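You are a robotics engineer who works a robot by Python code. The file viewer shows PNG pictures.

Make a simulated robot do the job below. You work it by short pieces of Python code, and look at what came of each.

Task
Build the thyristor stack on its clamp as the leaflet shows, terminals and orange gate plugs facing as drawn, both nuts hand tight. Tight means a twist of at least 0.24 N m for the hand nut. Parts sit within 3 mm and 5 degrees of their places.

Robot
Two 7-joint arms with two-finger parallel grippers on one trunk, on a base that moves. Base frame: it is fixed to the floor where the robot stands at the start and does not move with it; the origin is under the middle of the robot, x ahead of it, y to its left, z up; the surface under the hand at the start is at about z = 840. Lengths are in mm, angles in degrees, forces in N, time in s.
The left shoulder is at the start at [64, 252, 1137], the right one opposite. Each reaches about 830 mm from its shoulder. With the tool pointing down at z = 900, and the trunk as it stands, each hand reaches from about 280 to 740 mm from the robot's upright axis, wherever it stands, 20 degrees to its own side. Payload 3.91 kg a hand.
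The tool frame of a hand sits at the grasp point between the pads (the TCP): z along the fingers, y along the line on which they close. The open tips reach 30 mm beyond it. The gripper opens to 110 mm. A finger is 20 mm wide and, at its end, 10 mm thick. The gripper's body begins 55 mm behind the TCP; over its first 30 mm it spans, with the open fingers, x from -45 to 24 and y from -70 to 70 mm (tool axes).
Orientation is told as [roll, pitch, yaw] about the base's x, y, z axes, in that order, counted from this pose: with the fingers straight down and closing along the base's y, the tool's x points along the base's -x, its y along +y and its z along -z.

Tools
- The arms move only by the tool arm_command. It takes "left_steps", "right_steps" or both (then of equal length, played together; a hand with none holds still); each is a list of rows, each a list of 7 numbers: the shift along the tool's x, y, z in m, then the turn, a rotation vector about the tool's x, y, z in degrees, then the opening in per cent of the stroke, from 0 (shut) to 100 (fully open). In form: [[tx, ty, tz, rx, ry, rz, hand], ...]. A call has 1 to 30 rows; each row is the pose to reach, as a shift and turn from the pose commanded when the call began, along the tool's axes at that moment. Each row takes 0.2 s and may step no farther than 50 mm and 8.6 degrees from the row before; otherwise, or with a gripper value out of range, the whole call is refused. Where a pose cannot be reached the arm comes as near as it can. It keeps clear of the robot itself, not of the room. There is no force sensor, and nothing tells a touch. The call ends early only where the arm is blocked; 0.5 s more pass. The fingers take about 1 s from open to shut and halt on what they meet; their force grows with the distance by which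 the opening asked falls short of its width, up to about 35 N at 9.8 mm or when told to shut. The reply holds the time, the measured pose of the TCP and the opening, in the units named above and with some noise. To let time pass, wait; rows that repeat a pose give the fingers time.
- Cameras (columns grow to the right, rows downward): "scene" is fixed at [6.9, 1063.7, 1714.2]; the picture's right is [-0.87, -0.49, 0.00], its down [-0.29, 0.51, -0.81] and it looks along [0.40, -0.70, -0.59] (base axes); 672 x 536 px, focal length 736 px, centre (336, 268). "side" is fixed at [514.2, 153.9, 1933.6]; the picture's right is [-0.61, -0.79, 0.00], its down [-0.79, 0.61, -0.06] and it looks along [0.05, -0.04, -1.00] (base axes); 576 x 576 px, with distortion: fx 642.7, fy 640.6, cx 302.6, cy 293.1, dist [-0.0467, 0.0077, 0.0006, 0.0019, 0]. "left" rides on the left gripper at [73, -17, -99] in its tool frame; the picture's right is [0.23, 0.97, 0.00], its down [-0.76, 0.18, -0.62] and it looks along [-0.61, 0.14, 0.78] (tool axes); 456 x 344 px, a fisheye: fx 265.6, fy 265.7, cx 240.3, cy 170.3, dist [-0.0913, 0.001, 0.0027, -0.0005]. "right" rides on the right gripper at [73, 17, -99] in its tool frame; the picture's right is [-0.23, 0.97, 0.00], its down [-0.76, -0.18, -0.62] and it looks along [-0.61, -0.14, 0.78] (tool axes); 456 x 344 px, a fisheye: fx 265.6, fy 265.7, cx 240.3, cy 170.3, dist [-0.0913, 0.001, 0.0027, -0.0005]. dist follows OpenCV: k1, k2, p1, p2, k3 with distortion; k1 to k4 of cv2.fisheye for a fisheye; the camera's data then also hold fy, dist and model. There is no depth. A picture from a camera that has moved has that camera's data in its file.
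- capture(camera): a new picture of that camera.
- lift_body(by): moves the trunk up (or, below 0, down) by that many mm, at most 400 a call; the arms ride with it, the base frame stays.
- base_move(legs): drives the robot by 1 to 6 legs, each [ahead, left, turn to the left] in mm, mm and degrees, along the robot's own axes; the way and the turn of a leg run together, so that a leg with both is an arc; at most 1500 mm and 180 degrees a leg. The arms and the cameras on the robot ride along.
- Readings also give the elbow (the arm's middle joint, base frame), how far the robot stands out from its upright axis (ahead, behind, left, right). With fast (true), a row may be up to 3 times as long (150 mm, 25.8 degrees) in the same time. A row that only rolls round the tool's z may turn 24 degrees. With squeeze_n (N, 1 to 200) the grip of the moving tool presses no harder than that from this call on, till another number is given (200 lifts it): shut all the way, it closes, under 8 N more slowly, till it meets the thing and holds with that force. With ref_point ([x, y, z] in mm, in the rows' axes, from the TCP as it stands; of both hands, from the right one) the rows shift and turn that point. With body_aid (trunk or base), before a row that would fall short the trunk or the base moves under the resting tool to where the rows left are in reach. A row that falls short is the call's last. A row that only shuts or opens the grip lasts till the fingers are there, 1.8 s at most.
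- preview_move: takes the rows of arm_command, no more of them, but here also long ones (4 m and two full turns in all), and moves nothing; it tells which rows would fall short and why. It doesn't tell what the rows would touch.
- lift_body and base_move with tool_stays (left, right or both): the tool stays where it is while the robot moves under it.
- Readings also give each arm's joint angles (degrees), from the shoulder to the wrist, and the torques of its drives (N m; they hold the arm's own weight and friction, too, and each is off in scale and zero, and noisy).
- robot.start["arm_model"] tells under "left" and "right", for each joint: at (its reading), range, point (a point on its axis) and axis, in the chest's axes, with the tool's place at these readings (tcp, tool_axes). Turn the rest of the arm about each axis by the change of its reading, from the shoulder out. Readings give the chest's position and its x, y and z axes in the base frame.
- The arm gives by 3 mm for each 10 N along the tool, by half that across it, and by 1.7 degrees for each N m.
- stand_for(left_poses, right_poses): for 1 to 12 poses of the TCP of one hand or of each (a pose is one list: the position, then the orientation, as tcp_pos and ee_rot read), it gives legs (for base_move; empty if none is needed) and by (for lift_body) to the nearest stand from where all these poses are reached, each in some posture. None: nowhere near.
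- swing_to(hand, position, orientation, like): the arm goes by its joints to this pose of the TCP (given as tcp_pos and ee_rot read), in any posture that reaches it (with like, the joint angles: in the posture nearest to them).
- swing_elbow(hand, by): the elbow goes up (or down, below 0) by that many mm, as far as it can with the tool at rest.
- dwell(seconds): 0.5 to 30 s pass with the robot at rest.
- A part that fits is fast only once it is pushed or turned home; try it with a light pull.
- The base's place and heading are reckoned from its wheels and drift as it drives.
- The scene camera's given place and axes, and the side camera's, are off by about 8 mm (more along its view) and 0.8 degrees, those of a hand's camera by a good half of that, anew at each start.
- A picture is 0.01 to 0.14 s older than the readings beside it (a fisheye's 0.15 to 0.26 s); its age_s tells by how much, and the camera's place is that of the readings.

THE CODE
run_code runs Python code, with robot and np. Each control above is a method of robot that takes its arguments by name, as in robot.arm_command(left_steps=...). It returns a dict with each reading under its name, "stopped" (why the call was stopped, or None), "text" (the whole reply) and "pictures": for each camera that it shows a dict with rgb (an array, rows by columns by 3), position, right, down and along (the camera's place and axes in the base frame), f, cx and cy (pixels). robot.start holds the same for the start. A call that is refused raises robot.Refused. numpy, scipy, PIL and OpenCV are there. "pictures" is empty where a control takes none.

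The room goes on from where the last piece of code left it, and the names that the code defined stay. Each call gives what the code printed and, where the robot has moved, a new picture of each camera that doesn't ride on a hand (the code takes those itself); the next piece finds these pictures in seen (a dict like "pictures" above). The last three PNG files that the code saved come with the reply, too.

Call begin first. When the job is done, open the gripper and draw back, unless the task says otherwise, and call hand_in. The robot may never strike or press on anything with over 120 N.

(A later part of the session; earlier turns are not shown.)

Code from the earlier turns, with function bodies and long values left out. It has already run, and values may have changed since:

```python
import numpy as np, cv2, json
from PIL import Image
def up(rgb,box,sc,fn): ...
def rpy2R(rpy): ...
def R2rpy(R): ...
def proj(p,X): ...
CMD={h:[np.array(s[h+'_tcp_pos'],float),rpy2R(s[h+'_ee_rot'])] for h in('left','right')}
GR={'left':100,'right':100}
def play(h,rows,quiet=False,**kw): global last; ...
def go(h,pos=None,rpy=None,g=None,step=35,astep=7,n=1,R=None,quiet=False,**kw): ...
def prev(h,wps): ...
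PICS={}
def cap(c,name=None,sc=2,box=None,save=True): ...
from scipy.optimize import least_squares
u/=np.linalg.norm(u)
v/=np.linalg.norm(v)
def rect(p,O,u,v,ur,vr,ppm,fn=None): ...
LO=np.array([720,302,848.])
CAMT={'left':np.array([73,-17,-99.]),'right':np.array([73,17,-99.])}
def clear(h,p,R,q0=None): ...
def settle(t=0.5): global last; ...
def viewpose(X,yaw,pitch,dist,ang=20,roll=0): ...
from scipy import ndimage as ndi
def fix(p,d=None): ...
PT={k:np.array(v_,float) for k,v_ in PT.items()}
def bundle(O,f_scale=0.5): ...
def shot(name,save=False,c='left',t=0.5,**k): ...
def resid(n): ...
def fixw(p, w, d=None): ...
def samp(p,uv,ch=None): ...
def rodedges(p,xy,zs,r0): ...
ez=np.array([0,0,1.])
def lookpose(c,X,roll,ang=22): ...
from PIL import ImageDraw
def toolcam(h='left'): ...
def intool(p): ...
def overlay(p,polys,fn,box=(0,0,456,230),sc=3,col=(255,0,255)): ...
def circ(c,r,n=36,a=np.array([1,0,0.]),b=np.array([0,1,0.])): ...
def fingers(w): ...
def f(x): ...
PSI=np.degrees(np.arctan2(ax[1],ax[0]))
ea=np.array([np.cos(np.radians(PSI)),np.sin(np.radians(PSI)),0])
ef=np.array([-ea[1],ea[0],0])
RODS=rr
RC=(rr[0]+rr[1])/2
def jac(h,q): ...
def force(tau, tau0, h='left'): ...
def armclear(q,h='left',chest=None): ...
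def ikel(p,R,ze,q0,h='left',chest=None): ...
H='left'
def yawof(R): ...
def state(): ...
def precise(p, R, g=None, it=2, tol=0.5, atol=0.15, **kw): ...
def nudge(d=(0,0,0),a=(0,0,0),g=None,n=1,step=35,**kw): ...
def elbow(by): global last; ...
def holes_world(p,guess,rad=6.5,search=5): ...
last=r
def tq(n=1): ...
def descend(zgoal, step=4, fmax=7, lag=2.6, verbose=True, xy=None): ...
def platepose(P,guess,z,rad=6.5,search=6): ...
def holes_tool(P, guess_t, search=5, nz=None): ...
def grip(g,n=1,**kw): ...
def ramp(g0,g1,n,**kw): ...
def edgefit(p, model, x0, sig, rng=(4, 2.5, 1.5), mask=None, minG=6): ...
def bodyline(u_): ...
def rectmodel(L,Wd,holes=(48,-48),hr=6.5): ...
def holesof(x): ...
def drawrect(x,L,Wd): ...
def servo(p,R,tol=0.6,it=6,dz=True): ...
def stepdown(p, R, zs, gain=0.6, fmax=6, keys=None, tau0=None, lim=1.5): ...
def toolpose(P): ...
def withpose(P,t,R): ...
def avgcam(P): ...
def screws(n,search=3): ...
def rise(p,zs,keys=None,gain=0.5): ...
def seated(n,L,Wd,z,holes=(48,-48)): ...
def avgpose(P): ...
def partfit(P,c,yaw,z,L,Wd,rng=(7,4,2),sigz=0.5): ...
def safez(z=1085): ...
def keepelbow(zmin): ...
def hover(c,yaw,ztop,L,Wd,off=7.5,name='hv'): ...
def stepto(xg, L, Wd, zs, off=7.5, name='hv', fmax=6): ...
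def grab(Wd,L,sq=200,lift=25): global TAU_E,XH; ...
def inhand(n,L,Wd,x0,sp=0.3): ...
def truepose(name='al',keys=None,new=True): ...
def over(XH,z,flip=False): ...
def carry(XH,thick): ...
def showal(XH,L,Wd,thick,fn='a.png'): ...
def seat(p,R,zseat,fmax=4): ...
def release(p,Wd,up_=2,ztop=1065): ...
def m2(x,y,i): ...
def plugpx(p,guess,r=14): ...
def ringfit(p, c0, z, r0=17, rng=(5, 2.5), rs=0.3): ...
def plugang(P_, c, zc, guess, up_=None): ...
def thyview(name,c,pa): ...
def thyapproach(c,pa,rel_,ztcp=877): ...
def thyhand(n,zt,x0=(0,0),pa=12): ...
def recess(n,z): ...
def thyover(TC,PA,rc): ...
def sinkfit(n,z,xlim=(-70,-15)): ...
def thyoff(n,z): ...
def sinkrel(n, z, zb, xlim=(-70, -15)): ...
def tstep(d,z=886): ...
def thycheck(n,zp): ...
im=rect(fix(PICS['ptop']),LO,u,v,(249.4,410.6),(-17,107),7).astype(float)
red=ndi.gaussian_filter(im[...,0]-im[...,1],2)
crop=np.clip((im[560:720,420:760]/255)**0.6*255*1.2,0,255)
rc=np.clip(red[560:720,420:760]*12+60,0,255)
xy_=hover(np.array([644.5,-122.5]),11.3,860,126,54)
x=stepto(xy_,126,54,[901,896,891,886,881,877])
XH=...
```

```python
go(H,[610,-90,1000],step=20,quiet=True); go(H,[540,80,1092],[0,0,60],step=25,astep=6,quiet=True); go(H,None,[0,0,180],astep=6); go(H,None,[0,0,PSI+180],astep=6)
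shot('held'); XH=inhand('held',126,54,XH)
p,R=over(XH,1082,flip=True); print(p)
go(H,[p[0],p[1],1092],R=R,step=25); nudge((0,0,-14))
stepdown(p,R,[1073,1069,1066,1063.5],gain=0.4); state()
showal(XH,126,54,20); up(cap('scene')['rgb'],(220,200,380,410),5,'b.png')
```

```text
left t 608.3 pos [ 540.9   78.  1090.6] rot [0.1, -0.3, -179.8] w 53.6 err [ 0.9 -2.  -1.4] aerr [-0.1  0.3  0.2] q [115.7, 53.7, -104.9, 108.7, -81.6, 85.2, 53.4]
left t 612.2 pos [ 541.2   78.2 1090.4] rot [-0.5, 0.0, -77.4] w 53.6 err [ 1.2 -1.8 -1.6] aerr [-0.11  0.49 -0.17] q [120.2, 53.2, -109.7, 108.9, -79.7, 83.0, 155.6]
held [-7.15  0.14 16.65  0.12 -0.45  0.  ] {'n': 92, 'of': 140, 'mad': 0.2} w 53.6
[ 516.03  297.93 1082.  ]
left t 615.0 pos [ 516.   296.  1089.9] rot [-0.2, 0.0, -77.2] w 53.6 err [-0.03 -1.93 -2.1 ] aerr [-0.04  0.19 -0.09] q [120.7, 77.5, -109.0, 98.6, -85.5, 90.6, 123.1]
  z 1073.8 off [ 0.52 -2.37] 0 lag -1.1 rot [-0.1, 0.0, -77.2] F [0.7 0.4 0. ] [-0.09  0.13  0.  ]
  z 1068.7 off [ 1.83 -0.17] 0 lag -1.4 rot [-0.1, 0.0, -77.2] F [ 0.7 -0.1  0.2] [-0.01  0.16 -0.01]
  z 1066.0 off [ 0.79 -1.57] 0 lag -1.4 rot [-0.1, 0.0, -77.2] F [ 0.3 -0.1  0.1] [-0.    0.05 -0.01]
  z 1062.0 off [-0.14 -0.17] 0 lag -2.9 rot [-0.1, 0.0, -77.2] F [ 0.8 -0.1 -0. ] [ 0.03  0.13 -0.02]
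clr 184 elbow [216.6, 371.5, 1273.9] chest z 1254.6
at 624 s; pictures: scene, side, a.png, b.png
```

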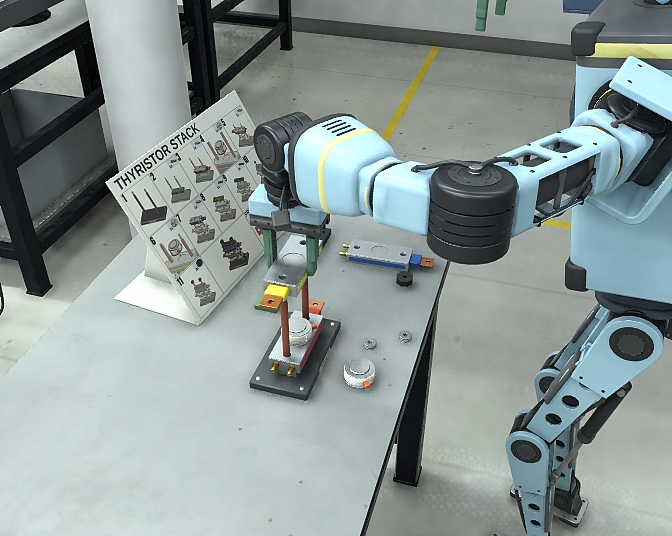

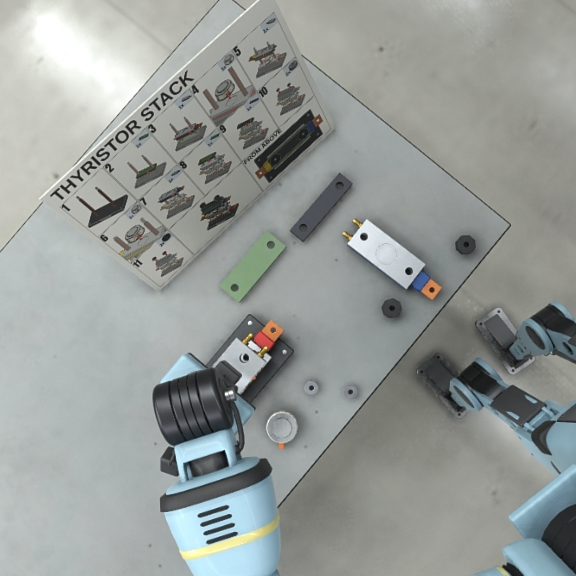

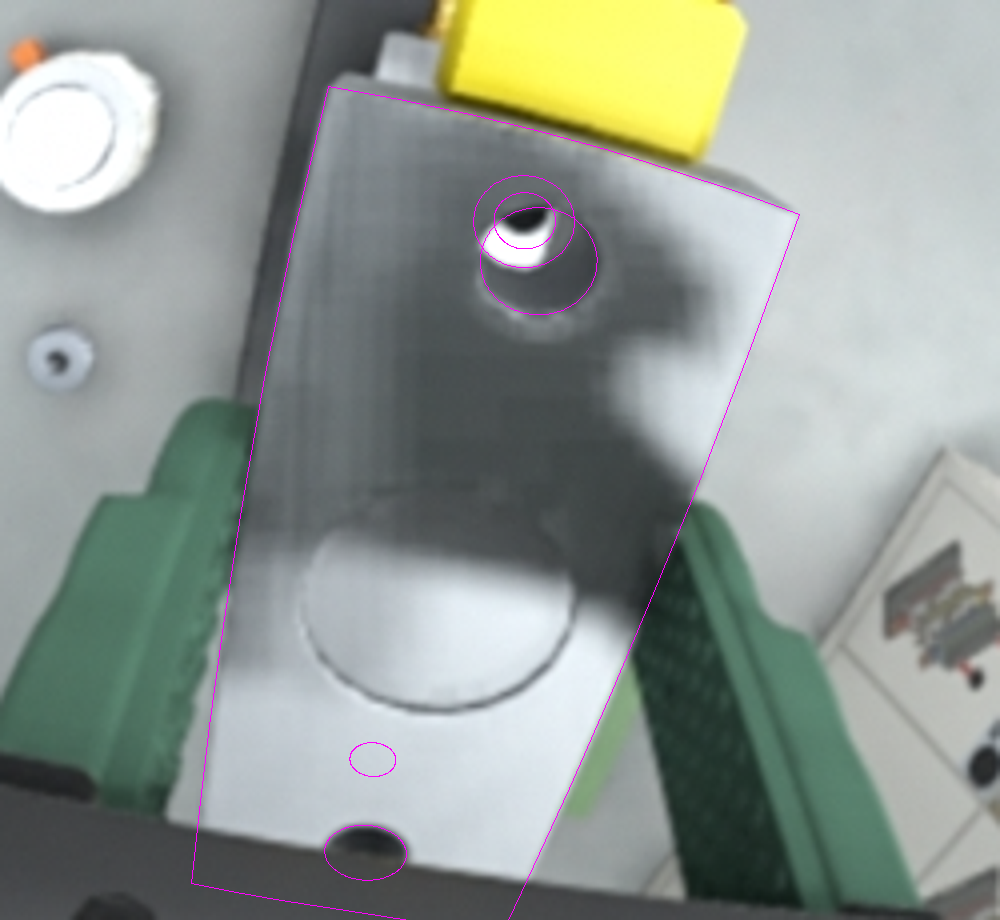

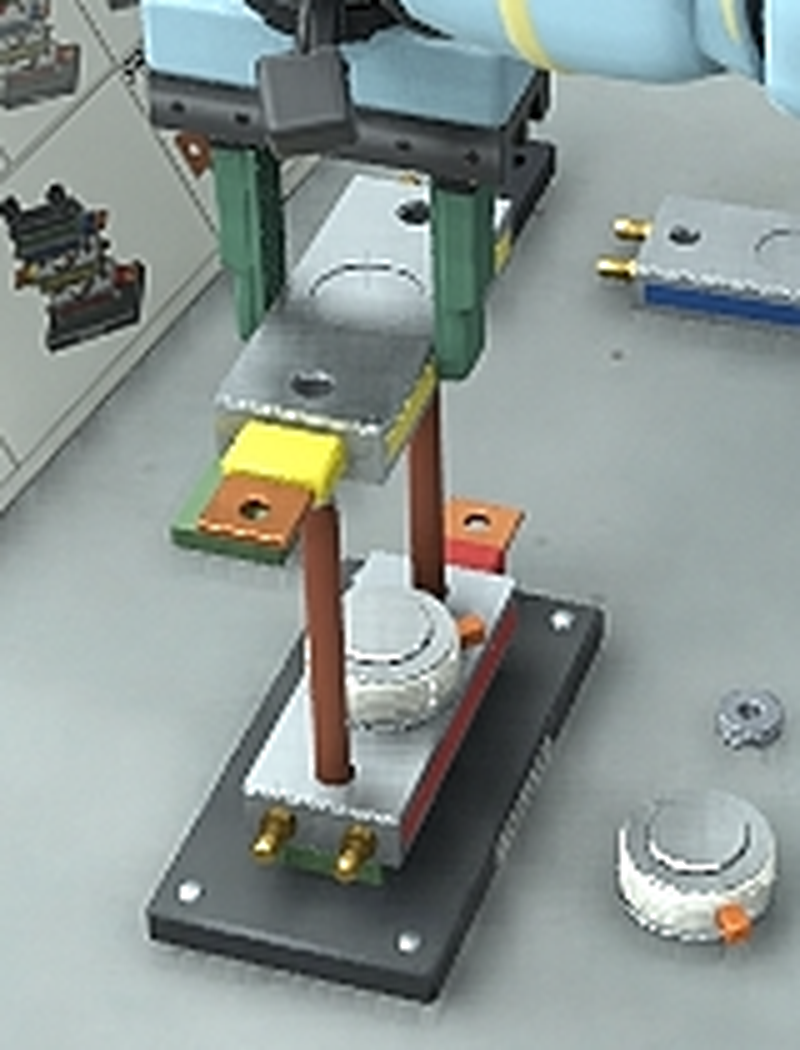

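```python
def rodtool(n,rw,zlo,zhi=998):
    # place of a rod (world, by this picture's averaged pose) from its sleeve's outline
    p_=avgcam(PICS[n]); xy=np.array(rw[:2],float)
    im=np.asarray(p_['rgb']).astype(float)
    for it in range(3):
        d=xy-p_['position'][:2]; D=np.linalg.norm(d); a0=np.arctan2(d[1],d[0]); h=np.arcsin(5.5/D); out=[]
        for sg in(-1,1):
            es=[]
            for z in np.arange(zlo,zhi,2.):
                ss=np.linspace(-2.5,2.5,101)/D; aa=a0+sg*h+ss; L=D*np.cos(h)
                X=np.c_[p_['position'][0]+L*np.cos(aa),p_['position'][1]+L*np.sin(aa),np.full(101,z)]; uv=proj(p_,X)
                if uv[:,1].max()>335 or uv[:,1].min()<3: continue
                c=samp(p_,uv); ins=c[-12:].mean(0) if sg<0 else c[:12].mean(0)
                if ins[0]<1.35*ins[2]: continue
                g=np.linalg.norm(np.gradient(ndi.gaussian_filter1d(c,3,axis=0),axis=0),axis=1); es.append(aa[g.argmax()])
            if len(es)<3: return None
            out.append(np.median(es))
        a=(out[0]+out[1])/2; D=5.5/np.sin((out[1]-out[0])/2); xy=p_['position'][:2]+D*np.array([np.cos(a),np.sin(a)])
    return xy
def holeoff(XH,rw,thick=20):
    t,Rm=avgpose(PICS['al']); h=t+Rm@holesof(XH)[0]; xy=rodtool('al',rw,h[2]+8)
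    return None if xy is None else h[:2]-xy
hit=stepdown(p,R,[1060,1057,1054,1050,1045,1042,1039,1036,1033,1029,1024],gain=0.25,fmax=5)
if not hit:
    for zs in ([1015,1006,997],[988,979],[971,964],[958,954],[951]):
        hit=stepdown(p,R,zs if len(zs)>1 else zs,gain=0.25,fmax=6); print('hole-rod',holeoff(XH,RODS[0]))
        if hit: break
showal(XH,126,54,20); up(cap('scene')['rgb'],(220,220,380,410),5,'b.png')
```

```text
z 1061.2 off [-0.19 -1.37] 0 lag -1.7 rot [-0.1, 0.0, -77.2] F [ 0.4 -0.3  0. ] [ 0.05  0.07 -0.  ]
  z 1057.8 off [ 0.03 -0.87] 0 lag -0.9 rot [-0.1, 0.0, -77.2] F [ 0.1 -0.2 -0.1] [ 0.02  0.01 -0.02]
  z 1055.0 off [ 0.46 -0.01] 0 lag 0.1 rot [-0.1, 0.0, -77.2] F [-0.9  0.3 -0.1] [-0.06 -0.19 -0.01]
  z 1049.3 off [-1.4   0.14] 0 lag -0.6 rot [0.0, 0.0, -76.7] F [ 0.7 -1.   0. ] [0.16 0.1  0.01]
  z 1044.1 off [ 0.14 -0.22] 0 lag -1.5 rot [0.0, 0.0, -76.7] F [ 1.7 -0.8 -0.1] [ 0.15  0.32 -0.  ]
  z 1042.1 off [-0.76  0.39] 0 lag -1.4 rot [0.4, 0.0, -77.2] F [-0.4 -0.1  0.1] [-0.01 -0.06 -0.01]
  z 1039.2 off [-0.22 -0.97] 0 lag -1.2 rot [0.4, 0.0, -77.2] F [ 0.4 -0.2 -0.4] [0.03 0.08 0.02]
  z 1035.8 off [-0.26 -0.94] 0 lag -1.4 rot [-0.2, 0.0, -77.1] F [ 2.9 -0.3  0.4] [ 0.01  0.59 -0.02]
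  z 1033.1 off [0.04 0.58] 0 lag -1.4 rot [-0.2, 0.0, -77.1] F [ 1.   0.  -0.4] [-0.01  0.2  -0.04]
  z 1028.6 off [-0.35  0.41] 0 lag -1.8 rot [-0.1, 0.0, -77.1] F [ 1.6 -0.4 -0. ] [0.07 0.29 0.02]
  z 1024.6 off [-0.27  1.04] 0 lag -1.2 rot [-0.1, 0.0, -77.1] F [ 1.4 -0.5 -0.2] [0.1  0.29 0.02]
  z 1015.2 off [0.3  0.71] 0 lag -1.0 rot [-0.1, 0.0, -77.1] F [ 1.1 -0.6 -0.5] [ 0.11  0.2  -0.01]
  z 1004.5 off [-0.82  0.12] 0 lag -2.5 rot [-0.2, 0.0, -77.1] F [ 1.6 -0.7 -0.5] [ 0.14  0.28 -0.  ]
  z 997.2 off [-0.84  0.43] 0 lag -2.3 rot [0.1, -0.1, -77.0] F [-0.1 -0.6  1. ] [0.19 0.05 0.01]
hole-rod None
  z 989.2 off [ 0.79 -0.46] 0 lag -1.0 rot [0.1, -0.1, -77.0] F [ 1.3 -0.4 -0.6] [0.11 0.27 0.02]
  z 979.7 off [-0.02 -0.03] 0 lag -0.6 rot [0.1, -0.1, -77.1] F [ 1.1  0.1 -0.8] [ 0.    0.47 -0.07]
hole-rod [ 2.81 -2.84]
  z 970.9 off [ 0.05 -0.39] 0 lag -1.4 rot [0.1, -0.1, -77.0] F [-2.7 -0.3  1.6] [ 0.03 -0.66  0.08]
  z 965.1 off [0.17 0.37] 0 lag -0.3 rot [0.1, 0.0, -77.0] F [-0.5 -0.7  1.1] [ 0.09 -0.2   0.03]
hole-rod [ 2.68 -2.69]
  z 959.4 off [ 0.09 -0.96] 0 lag -1.0 rot [0.1, -0.1, -76.9] F [-0.9  0.6  0.8] [ 0.03 -0.1   0.01]
  z 954.2 off [-0.6  -0.77] 0 lag -1.1 rot [0.1, 0.0, -76.9] F [ 1.6  0.6 -0.7] [-0.09  0.12  0.  ]
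hole-rod [ 1.95 -2.38]
  z 951.1 off [0.07 0.48] 0 lag -1.1 rot [0.1, 0.0, -76.9] F [ 0.9 -0.1 -0.8] [ 0.    0.17 -0.02]
hole-rod [ 2.03 -1.91]
at 664 s; pictures: scene, side, a.png, b.png
```

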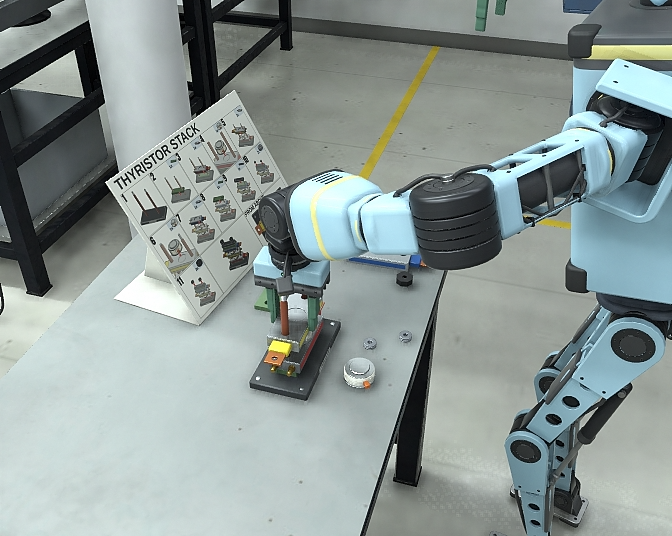

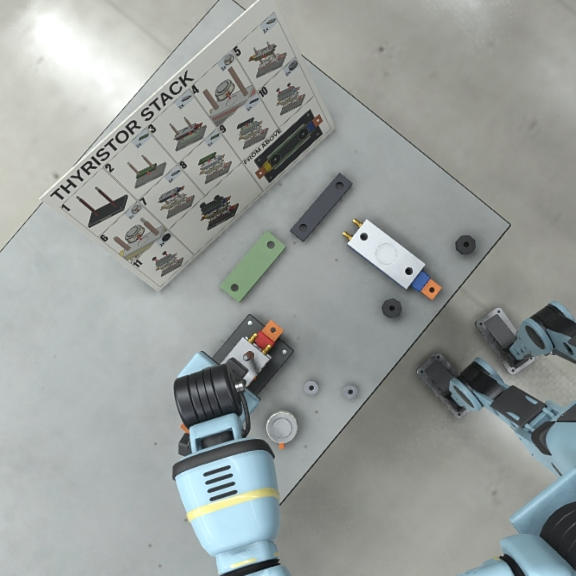

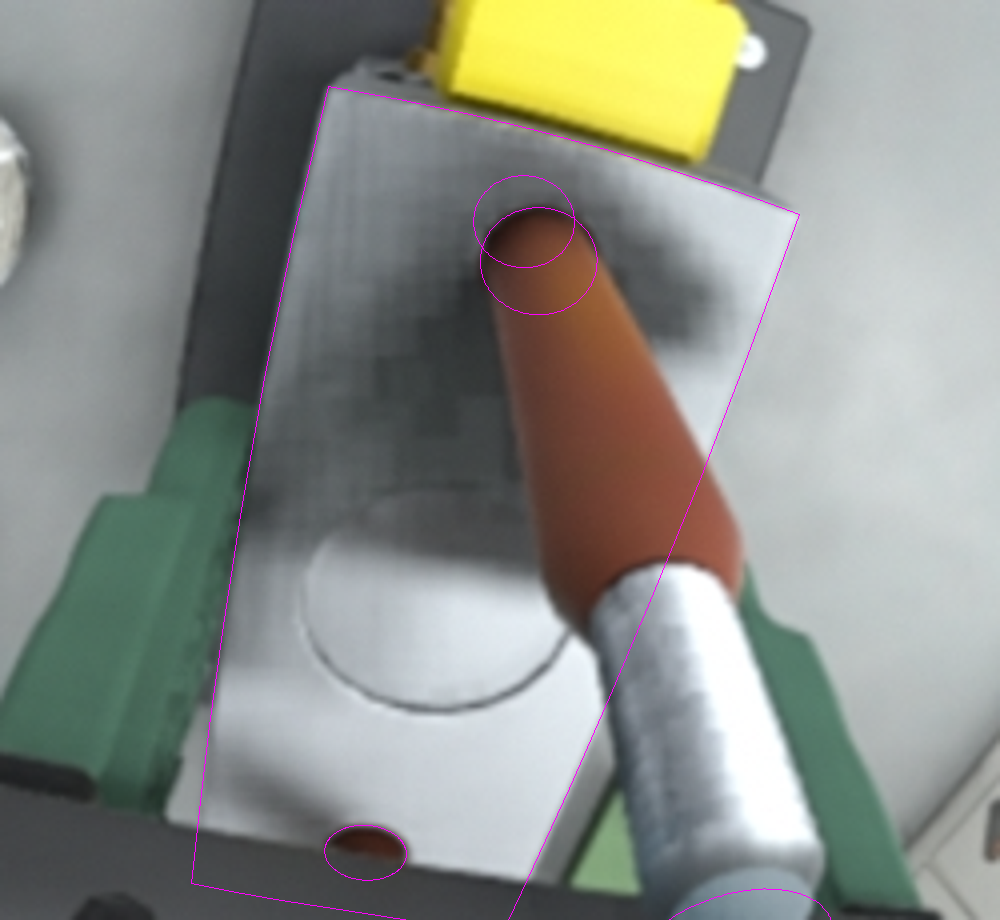

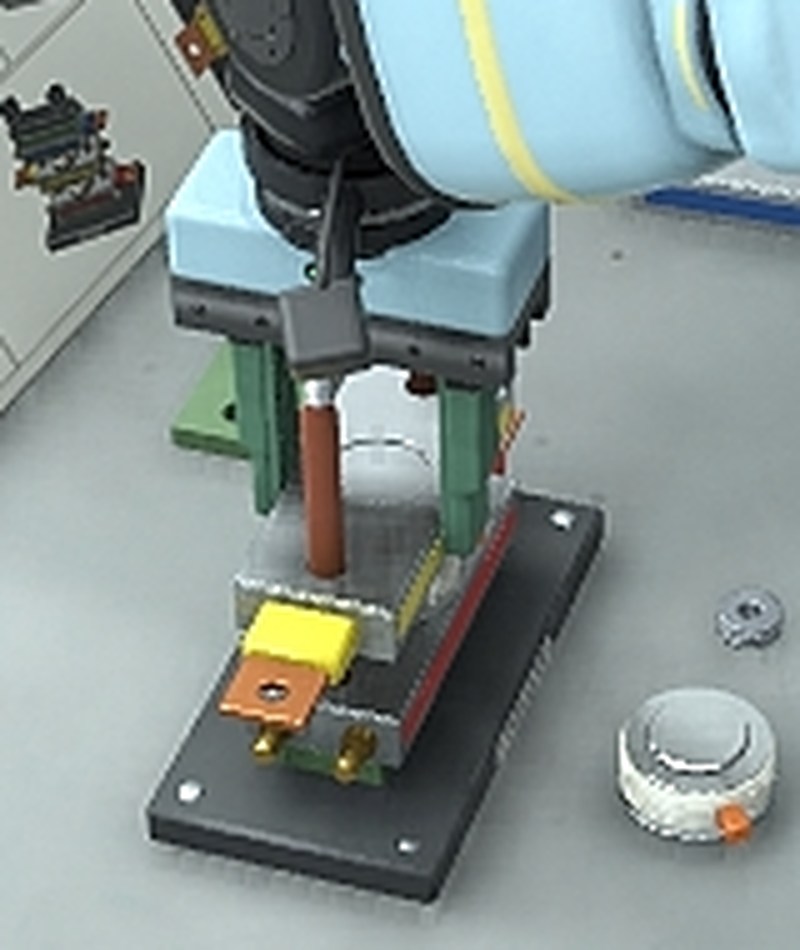

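```python
hit=stepdown(p,R,[949.5,948,946.5,945.5,944.5,943.5,942.5],gain=0.2,fmax=6,tau0=tq(2))
print(inhand('al',126,54,XH))
```

```text
z 949.9 off [ 0.46 -0.66] 0 lag -0.8 rot [0.0, 0.2, -77.5] F [0.1 0.3 0.5] [0.02 0.07 0.  ]
  z 948.7 off [ 0.2  -0.25] 0 lag -0.1 rot [-0.1, 0.0, -77.1] F [-0.4 -0.8  4.5] [ 0.18 -0.07  0.04]
  z 948.7 off [ 0.04 -0.04] 0 lag 2.1 rot [0.0, -0.2, -77.1] F [ 1.2 -1.2  6.7] [-0.08  0.1  -0.03]
CONTACT
al [-7.17  0.2  16.81 -0.06 -0.61  0.  ] {'n': 82, 'of': 140, 'mad': 0.19} w 53.6
[-7.17  0.2  16.81 -0.06 -0.61  0.  ]
at 670 s; pictures: scene, side
```

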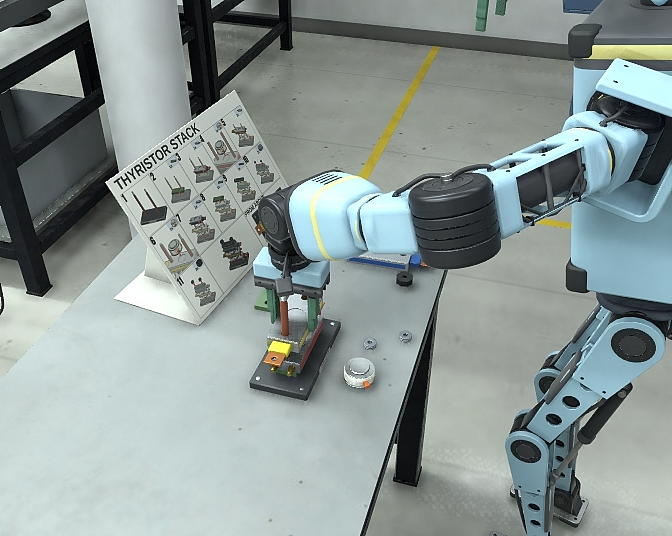

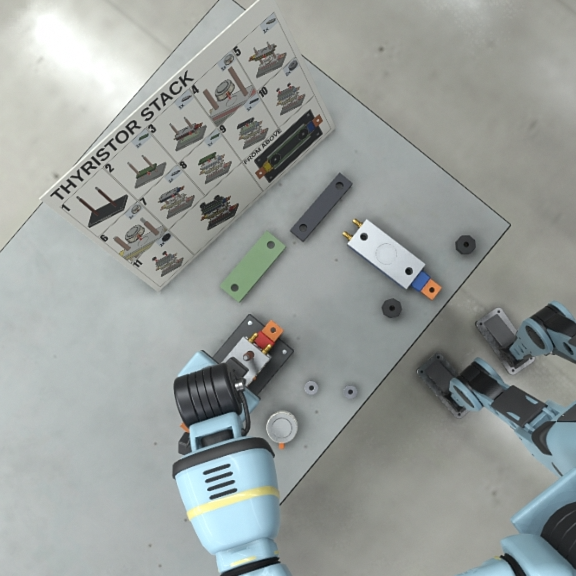

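```python
def wiggle(r=1.2,n=8,turns=1):
    p0,R0_=CMD[H]; g=GR[H]; rows=[(p0+r*np.array([np.cos(a),np.sin(a),0]),R0_,g) for a in np.linspace(0,2*np.pi*turns,n*turns,endpoint=False)]+[(p0,R0_,g)]
    play(H,rows,True); settle()
P0_=shot('w0'); wiggle(); P1_=shot('w1'); print(avgpose(P0_)[0],avgpose(P1_)[0])
Image.fromarray(np.hstack([P0_['rgb'][:260,220:380],P1_['rgb'][:260,220:380]]).astype('uint8')).resize((960,780),Image.BICUBIC).save('a.png')
release(p,54,up_=1.5)
go(H,[520,285,1085],[0,0,PSI+90],g=100,quiet=True); shot('chk'); x=seated('chk',126,54,931)
go(H,[520,262,1085],[0,0,PSI],quiet=True); shot('chk2'); x=seated('chk2',126,54,931)
up(cap('scene')['rgb'],(220,220,380,410),5,'b.png')
```

```text
[515.71 298.47 948.72] [515.73 298.45 948.75]
width 65.0 [515.7 299.2 947.6] [0.0, -0.1, -77.1]
  z 953.0 off [ 0.66 -0.91] 1 F [ 0.6  0.2 -0.1]
  z 965.1 off [ 0.2  -0.72] 1 F [-1.9  0.3  0.5]
  z 987.7 off [0.06 0.7 ] 2 F [-3.4  0.9  0.2]
  z 1018.2 off [0.33 0.26] 2 F [-4.4  1.4 -0. ]
  z 1065.1 off [0.73 0.42] 2 F [-4.7  1.6 -1.3]
centre off [ 0.25 -1.06] z 930.5976570750669 yaw off 0.2678043332262092 {'n': 73, 'of': 84, 'mad': 0.1} 2
centre off [0.68 0.13] z 933.6260028012136 yaw off 0.145463805927875 {'n': 83, 'of': 84, 'mad': 0.09} 3
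at 694 s; pictures: scene, side, a.png, b.png
```

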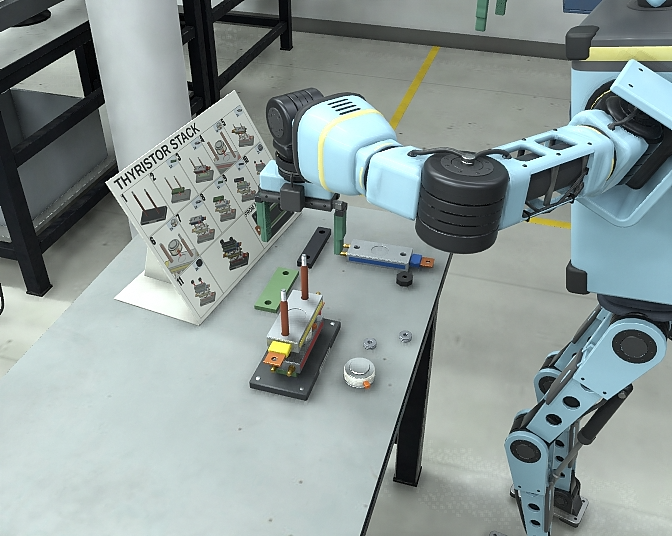

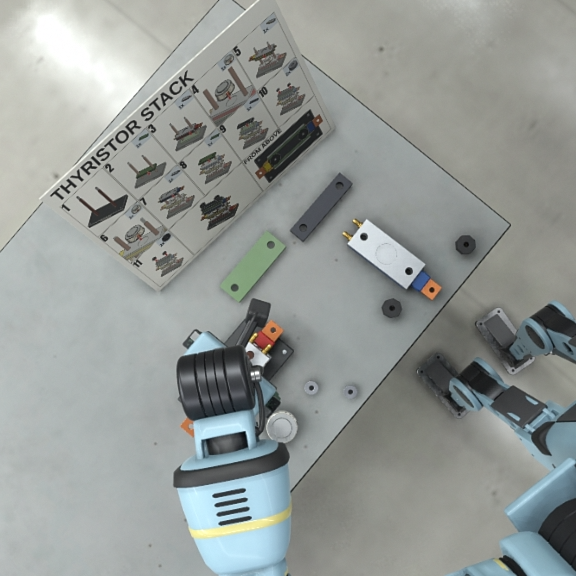

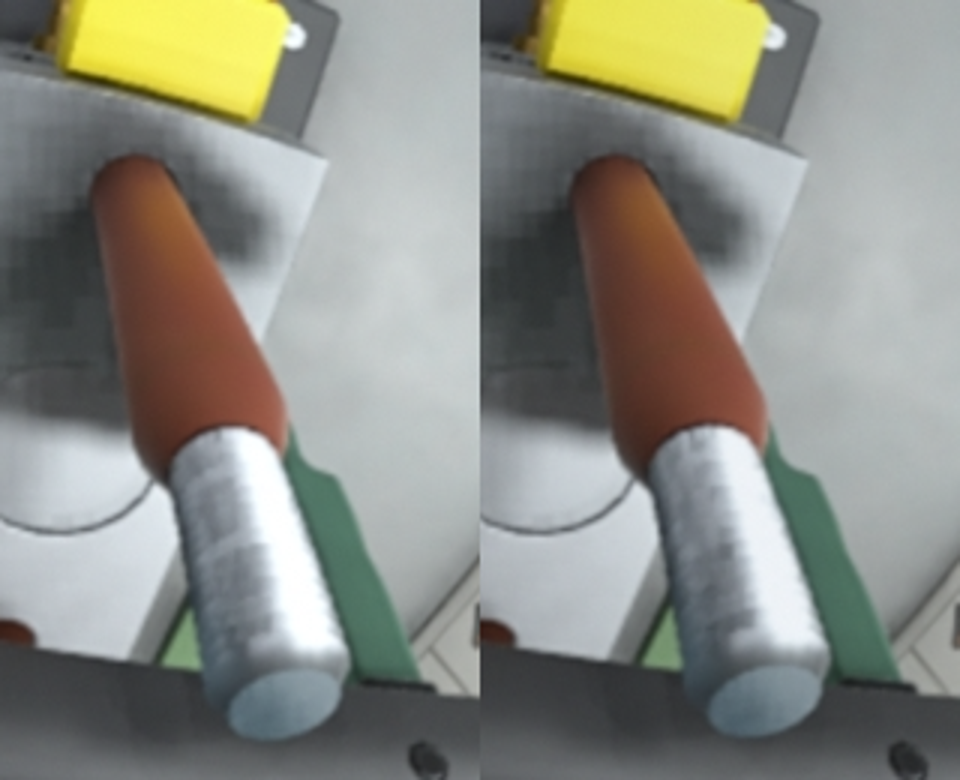

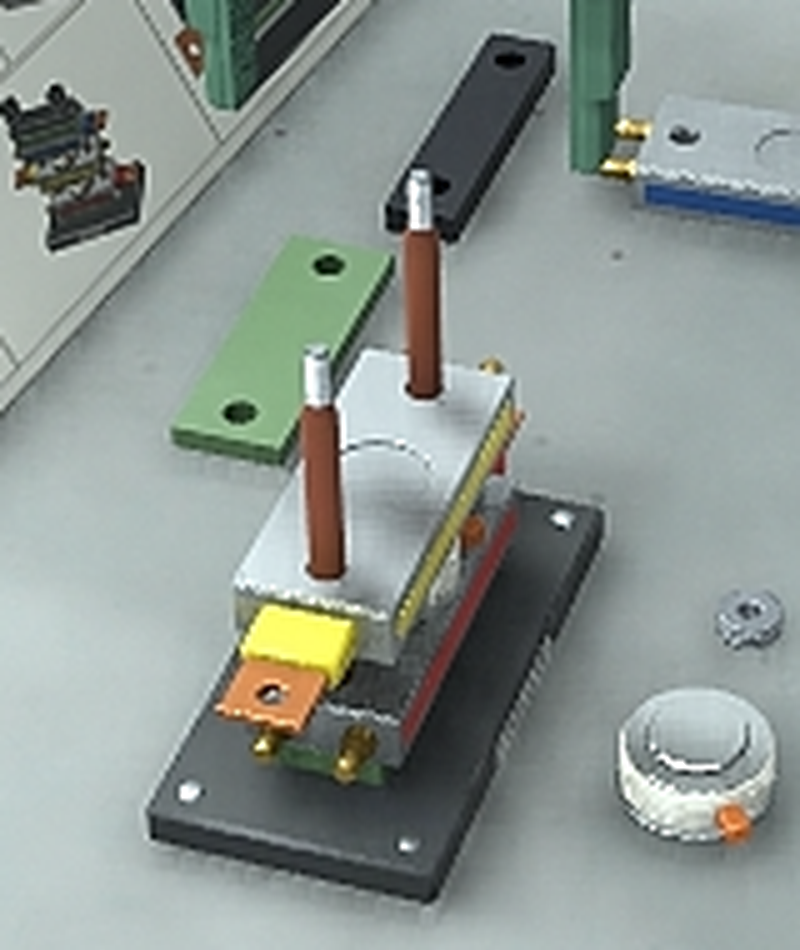

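```python
def frontview(name,z=905,dist=250,yaw=None,pitch=-50,ang=22):
    yaw=PSI-90 if yaw is None else yaw
    p,R=viewpose([RC[0],RC[1],z],yaw,pitch,dist,ang=ang); tips=np.array([p+R@np.array([a,b,30]) for a in(-10,10) for b in(-65,65)])
    print(p,'cam',p+R@CAMT['left'],'tips ahead of rods',((tips-np.r_[RC,0])@ef).min(),'tip z',tips[:,2].min(),clear('left',p,R,[100,90,-90,125,-110,60,-130]))
    return p,R
p,R=frontview('f',905,250)
prev('left',[([430,280,1085],[0,0,PSI-90]),(p+[0,0,100],R2rpy(R)),(p,R2rpy(R))])
```

```text
[408.49 258.15 974.16] cam [292.52 214.43 981.87] tips ahead of rods 84.4130461599766 tip z 947.212048719428 ({'ik': 3, 'upper': 428, 'fore': 195, 'wr': 97, 'cam': 203}, array([ 129.,  125., -144.,  141., -161.,   48., -126.]), array([ -18.,  338., 1142.]))
left hand would fall short: row 2, 3 (row 2: joint 4 at its end (1 is at the shoulder); short by 9.0 mm and 13.0 degrees; another posture of the arm reaches the last pose; with body_aid the robot looks for a place from which the rows are in reach)
at 694 s; pictures: scene, side
```

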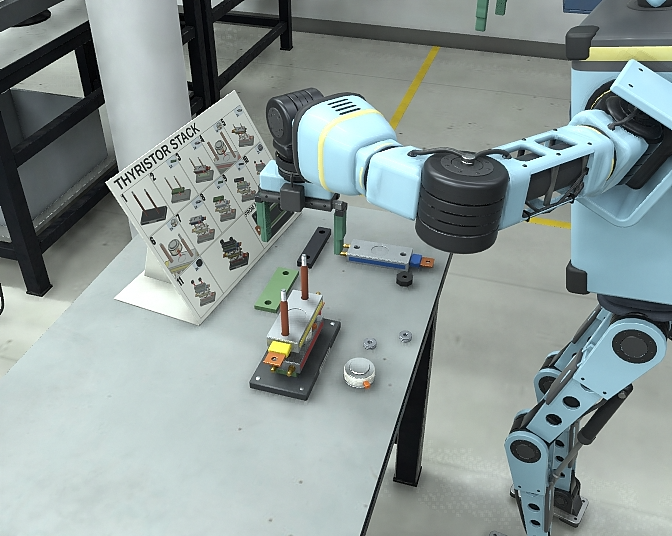

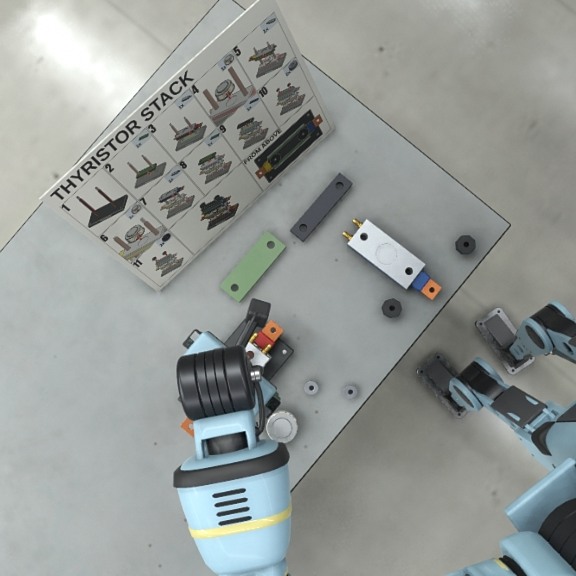

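```python
p,R=frontview('f',903,195,yaw=5,pitch=-35,ang=33)
prev('left',[([440,280,1085],[0,0,5]),(p+[0,0,100],R2rpy(R)),(p,R2rpy(R))])
```

```text
[454.88 283.08 936.46] cam [340.23 255.98 975.69] tips ahead of rods 29.11116396452463 tip z 906.1504627454435 ({'ik': 0, 'upper': 389, 'fore': 109, 'wr': 34, 'cam': 151}, array([  88.,   98., -110.,  125., -142.,   38., -122.]), array([ 101.,  388., 1241.]))
every row is in reach
at 694 s; pictures: scene, side
```

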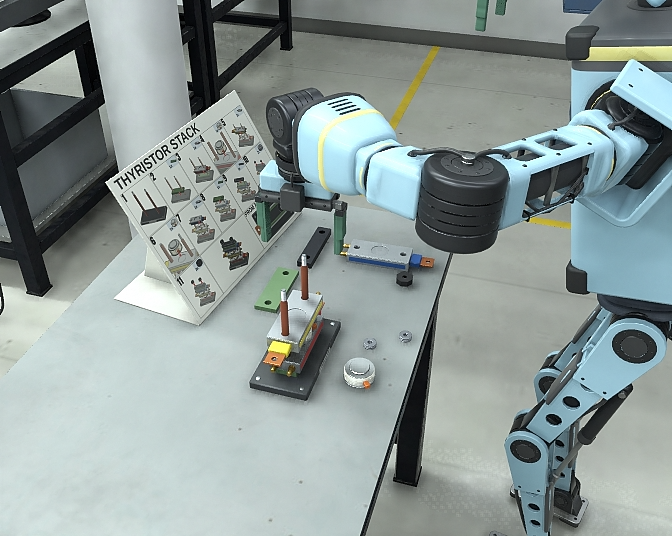

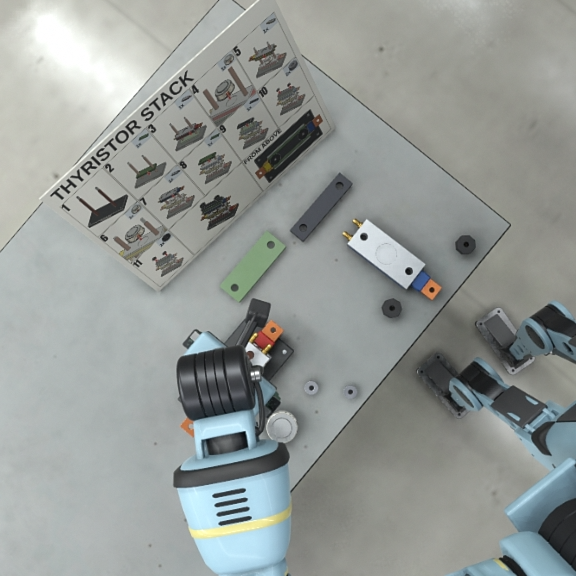

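```python
FVp=np.array([420,278,935.]); FVR=rpy2R([0,-35,10])
tips=np.array([FVp+FVR@np.array([a,b,30]) for a in(-10,10) for b in(-65,65)]); print(((tips-np.r_[RC,0])@ef).min(),tips[:,2].min(),clear('left',FVp,FVR,[100,90,-90,125,-110,60,-130]))
go(H,[425,280,1085],[0,0,10],quiet=True); go(H,[415,278,1000],[0,-15,10],quiet=True); go(H,FVp,R=FVR,step=15,astep=5)
P=shot('f1',save=True); f_=avgcam(P)
im=rect(f_,np.r_[RC,0]+27*ef,-ea,ez,(-110,110),(845,960),5); im=Image.fromarray(im); d=ImageDraw.Draw(im)
for z in range(850,960,10): d.line([(0,(960-z)*5),(40,(960-z)*5)],fill=(255,0,255)); d.text((44,(960-z)*5-5),str(z),fill=(255,0,255))
im.save('a.png')
```

```text
69.69785862580791 904.6896743078198 ({'ik': 0, 'upper': 407, 'fore': 143, 'wr': 68, 'cam': 185}, array([  91.,  103., -116.,  131., -150.,   42., -113.]), array([  75.,  385., 1242.]))
left t 701.3 pos [418.9 276.  935.1] rot [0.2, -34.7, 10.0] w 110.2 err [-1.1 -2.   0.1] aerr [0.11 0.32 0.11] q [109.7, 106.0, -130.3, 132.1, -146.6, 45.9, -120.3]
at 702 s; pictures: scene, side, f1.png, a.png
```

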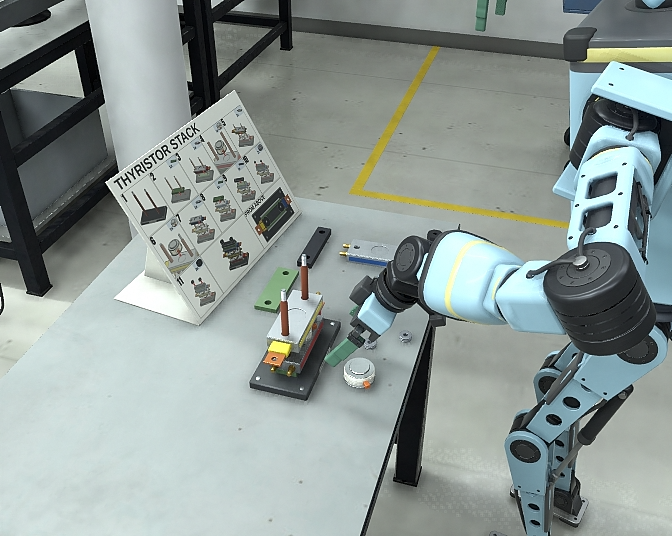

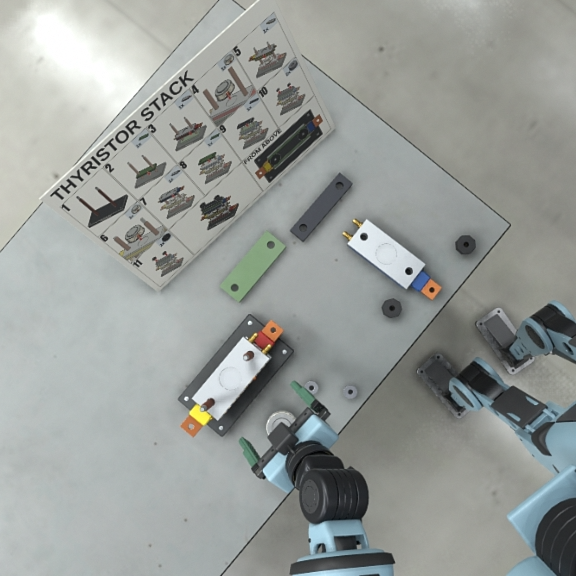

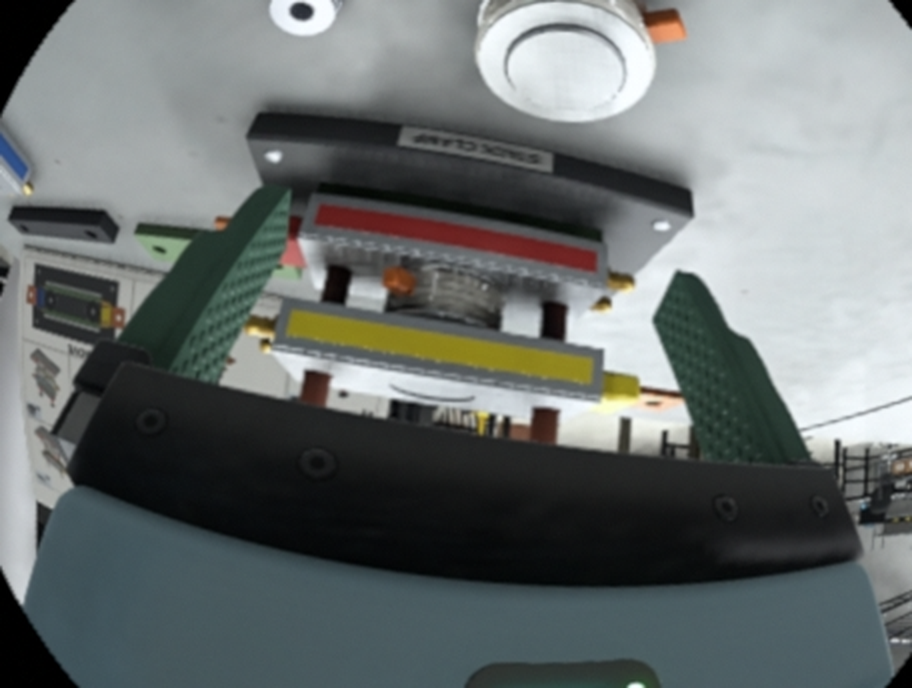

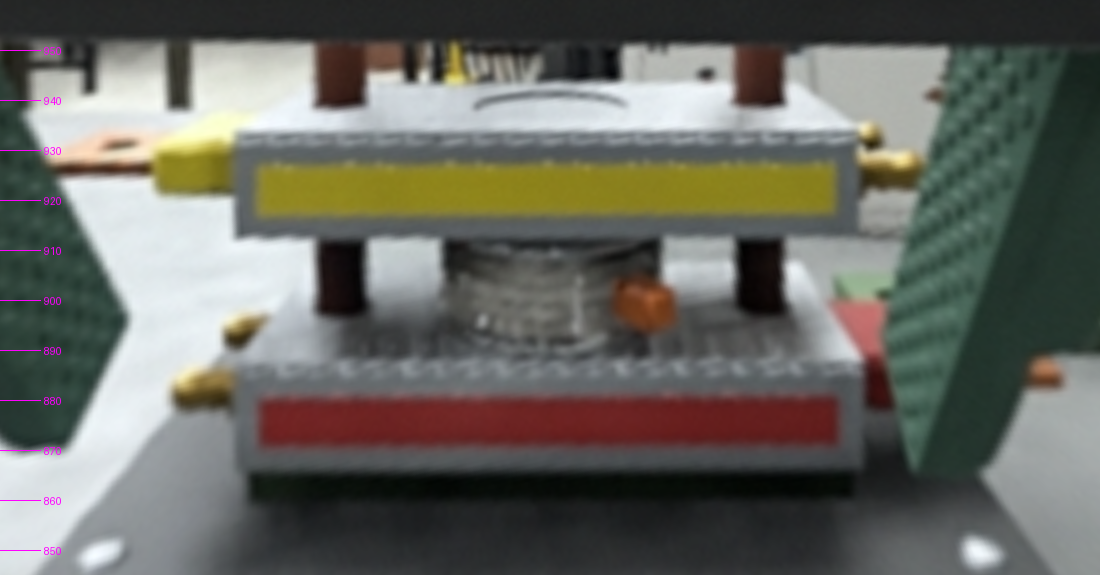

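```python
im=rect(fix(PICS['pfin']),LO,u,v,(115,205),(5,95),12).astype(float)
g=np.clip((im/255)**0.75*255*1.25,0,255).astype('uint8'); Image.fromarray(g).save('a.png')
im2=rect(f_,np.r_[RC,0]+27*ef,-ea,ez,(-110,110),(845,960),10).astype(float)
col=im2[:,600:1600].mean(1); z=960-np.arange(len(col))/10
yl=np.clip(col[:,1]-col[:,2]-30,0,None)*((z>910)&(z<935)); rd=np.clip(col[:,0]-col[:,1]-30,0,None)*((z>862)&(z<888))
print((yl*z).sum()/yl.sum(),(rd*z).sum()/rd.sum())
```

```text
922.1715487452981 875.8475864759607
at 702 s; pictures: a.png
```

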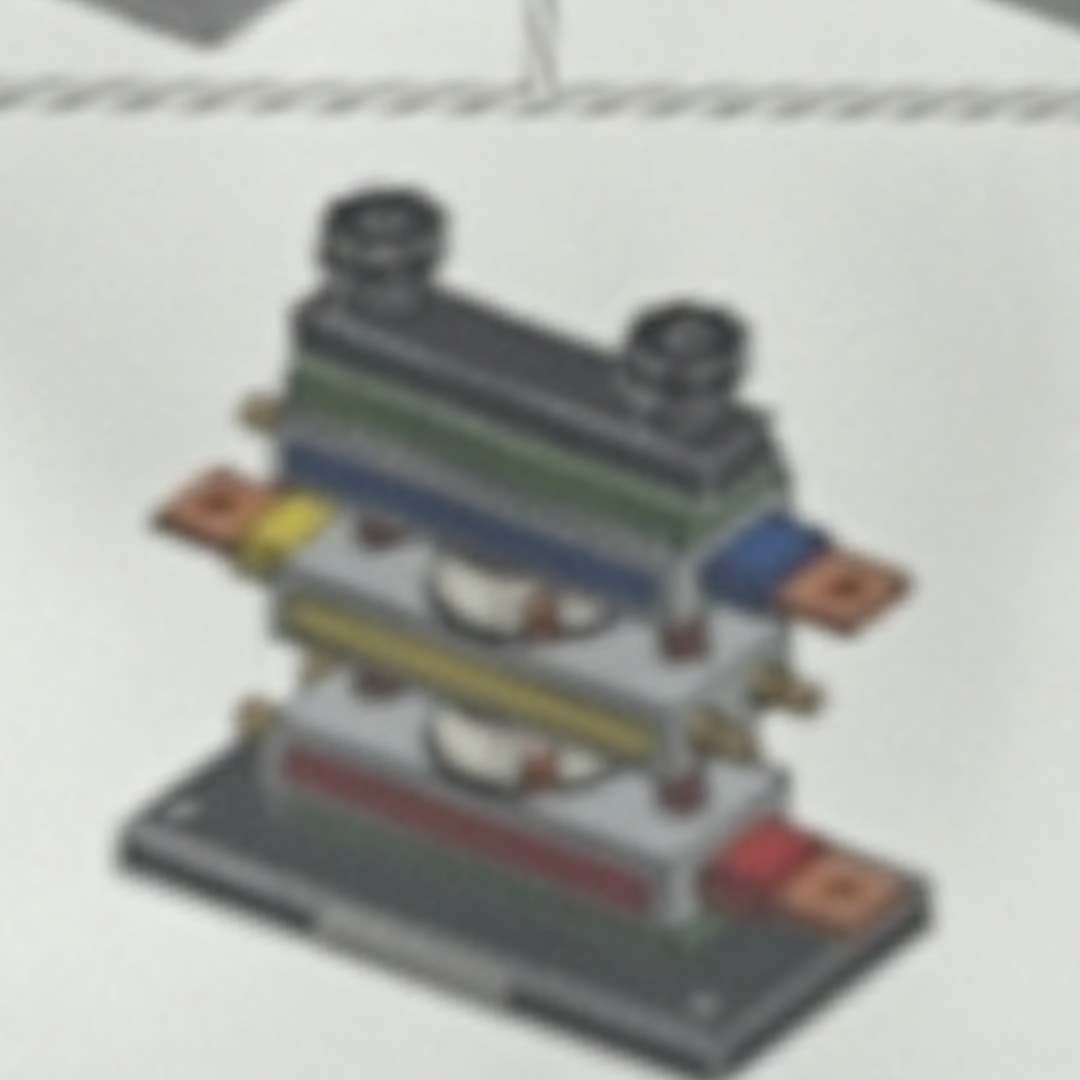

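```python
def stripes(p_,zr,fn=None,xr=(-45,45)):
    im=rect(p_,np.r_[RC,0]+27*ef,-ea,ez,(-110,110),(845,1040),6,fn).astype(float); z=1040-np.arange(im.shape[0])/6; out=[]
    col=im[:,int((xr[0]+110)*6):int((xr[1]+110)*6)].mean(1)
    for nm,z0 in zr:
        f={'r':col[:,0]-col[:,1],'y':(col[:,0]+col[:,1])/2-col[:,2],'b':col[:,2]-col[:,0]}[nm]*(np.abs(z-z0)<11); w=np.clip(f/f.max()*2-0.5,0,1); out.append((round((w*z).sum()/w.sum(),2),round(w.sum()/6,1)))
    return out
print(stripes(f_,[('r',876),('y',922)]))
nudge((-8,0,-22)); P=shot('f2'); print(stripes(avgcam(P),[('r',876),('y',922)],'b.png'))
go(H,[415,278,1000],[0,-15,10],quiet=True); go(H,[400,283,1040],[0,0,0],quiet=True); go(H,[400,120,1085],quiet=True)
ims=[cap('scene') for i in range(3)]; S_=dict(ims[0]); S_['rgb']=np.mean([a['rgb'] for a in ims],0)
ob={'sBL':(258.2,378.2),'sFL':(302,389.2),'sFR':(332.3,323.9)}
def fsc(d): q=dict(S_); q['position']=np.array(S_['position'])+d; return q
o=least_squares(lambda d:np.r_[np.concatenate([proj(fsc(d),PT[k])-v_ for k,v_ in ob.items()])/0.3,d/10],np.zeros(3)); SCD=o.x; print(o.x,o.fun)
print(stripes(fsc(SCD),[('r',876),('y',922)],'a.png'))
```

```text
[(np.float64(875.82), np.float64(9.6)), (np.float64(922.17), np.float64(9.7))]
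[(np.float64(875.59), np.float64(9.5)), (np.float64(921.82), np.float64(9.7))]
[ -5.33   4.59 -10.1 ] [-0.94  1.69  0.49 -2.34  0.49  0.8  -0.53  0.46 -1.01]
[(np.float64(879.51), np.float64(13.0)), (np.float64(926.04), np.float64(12.6))]
at 707 s; pictures: scene, side, b.png, a.png
```

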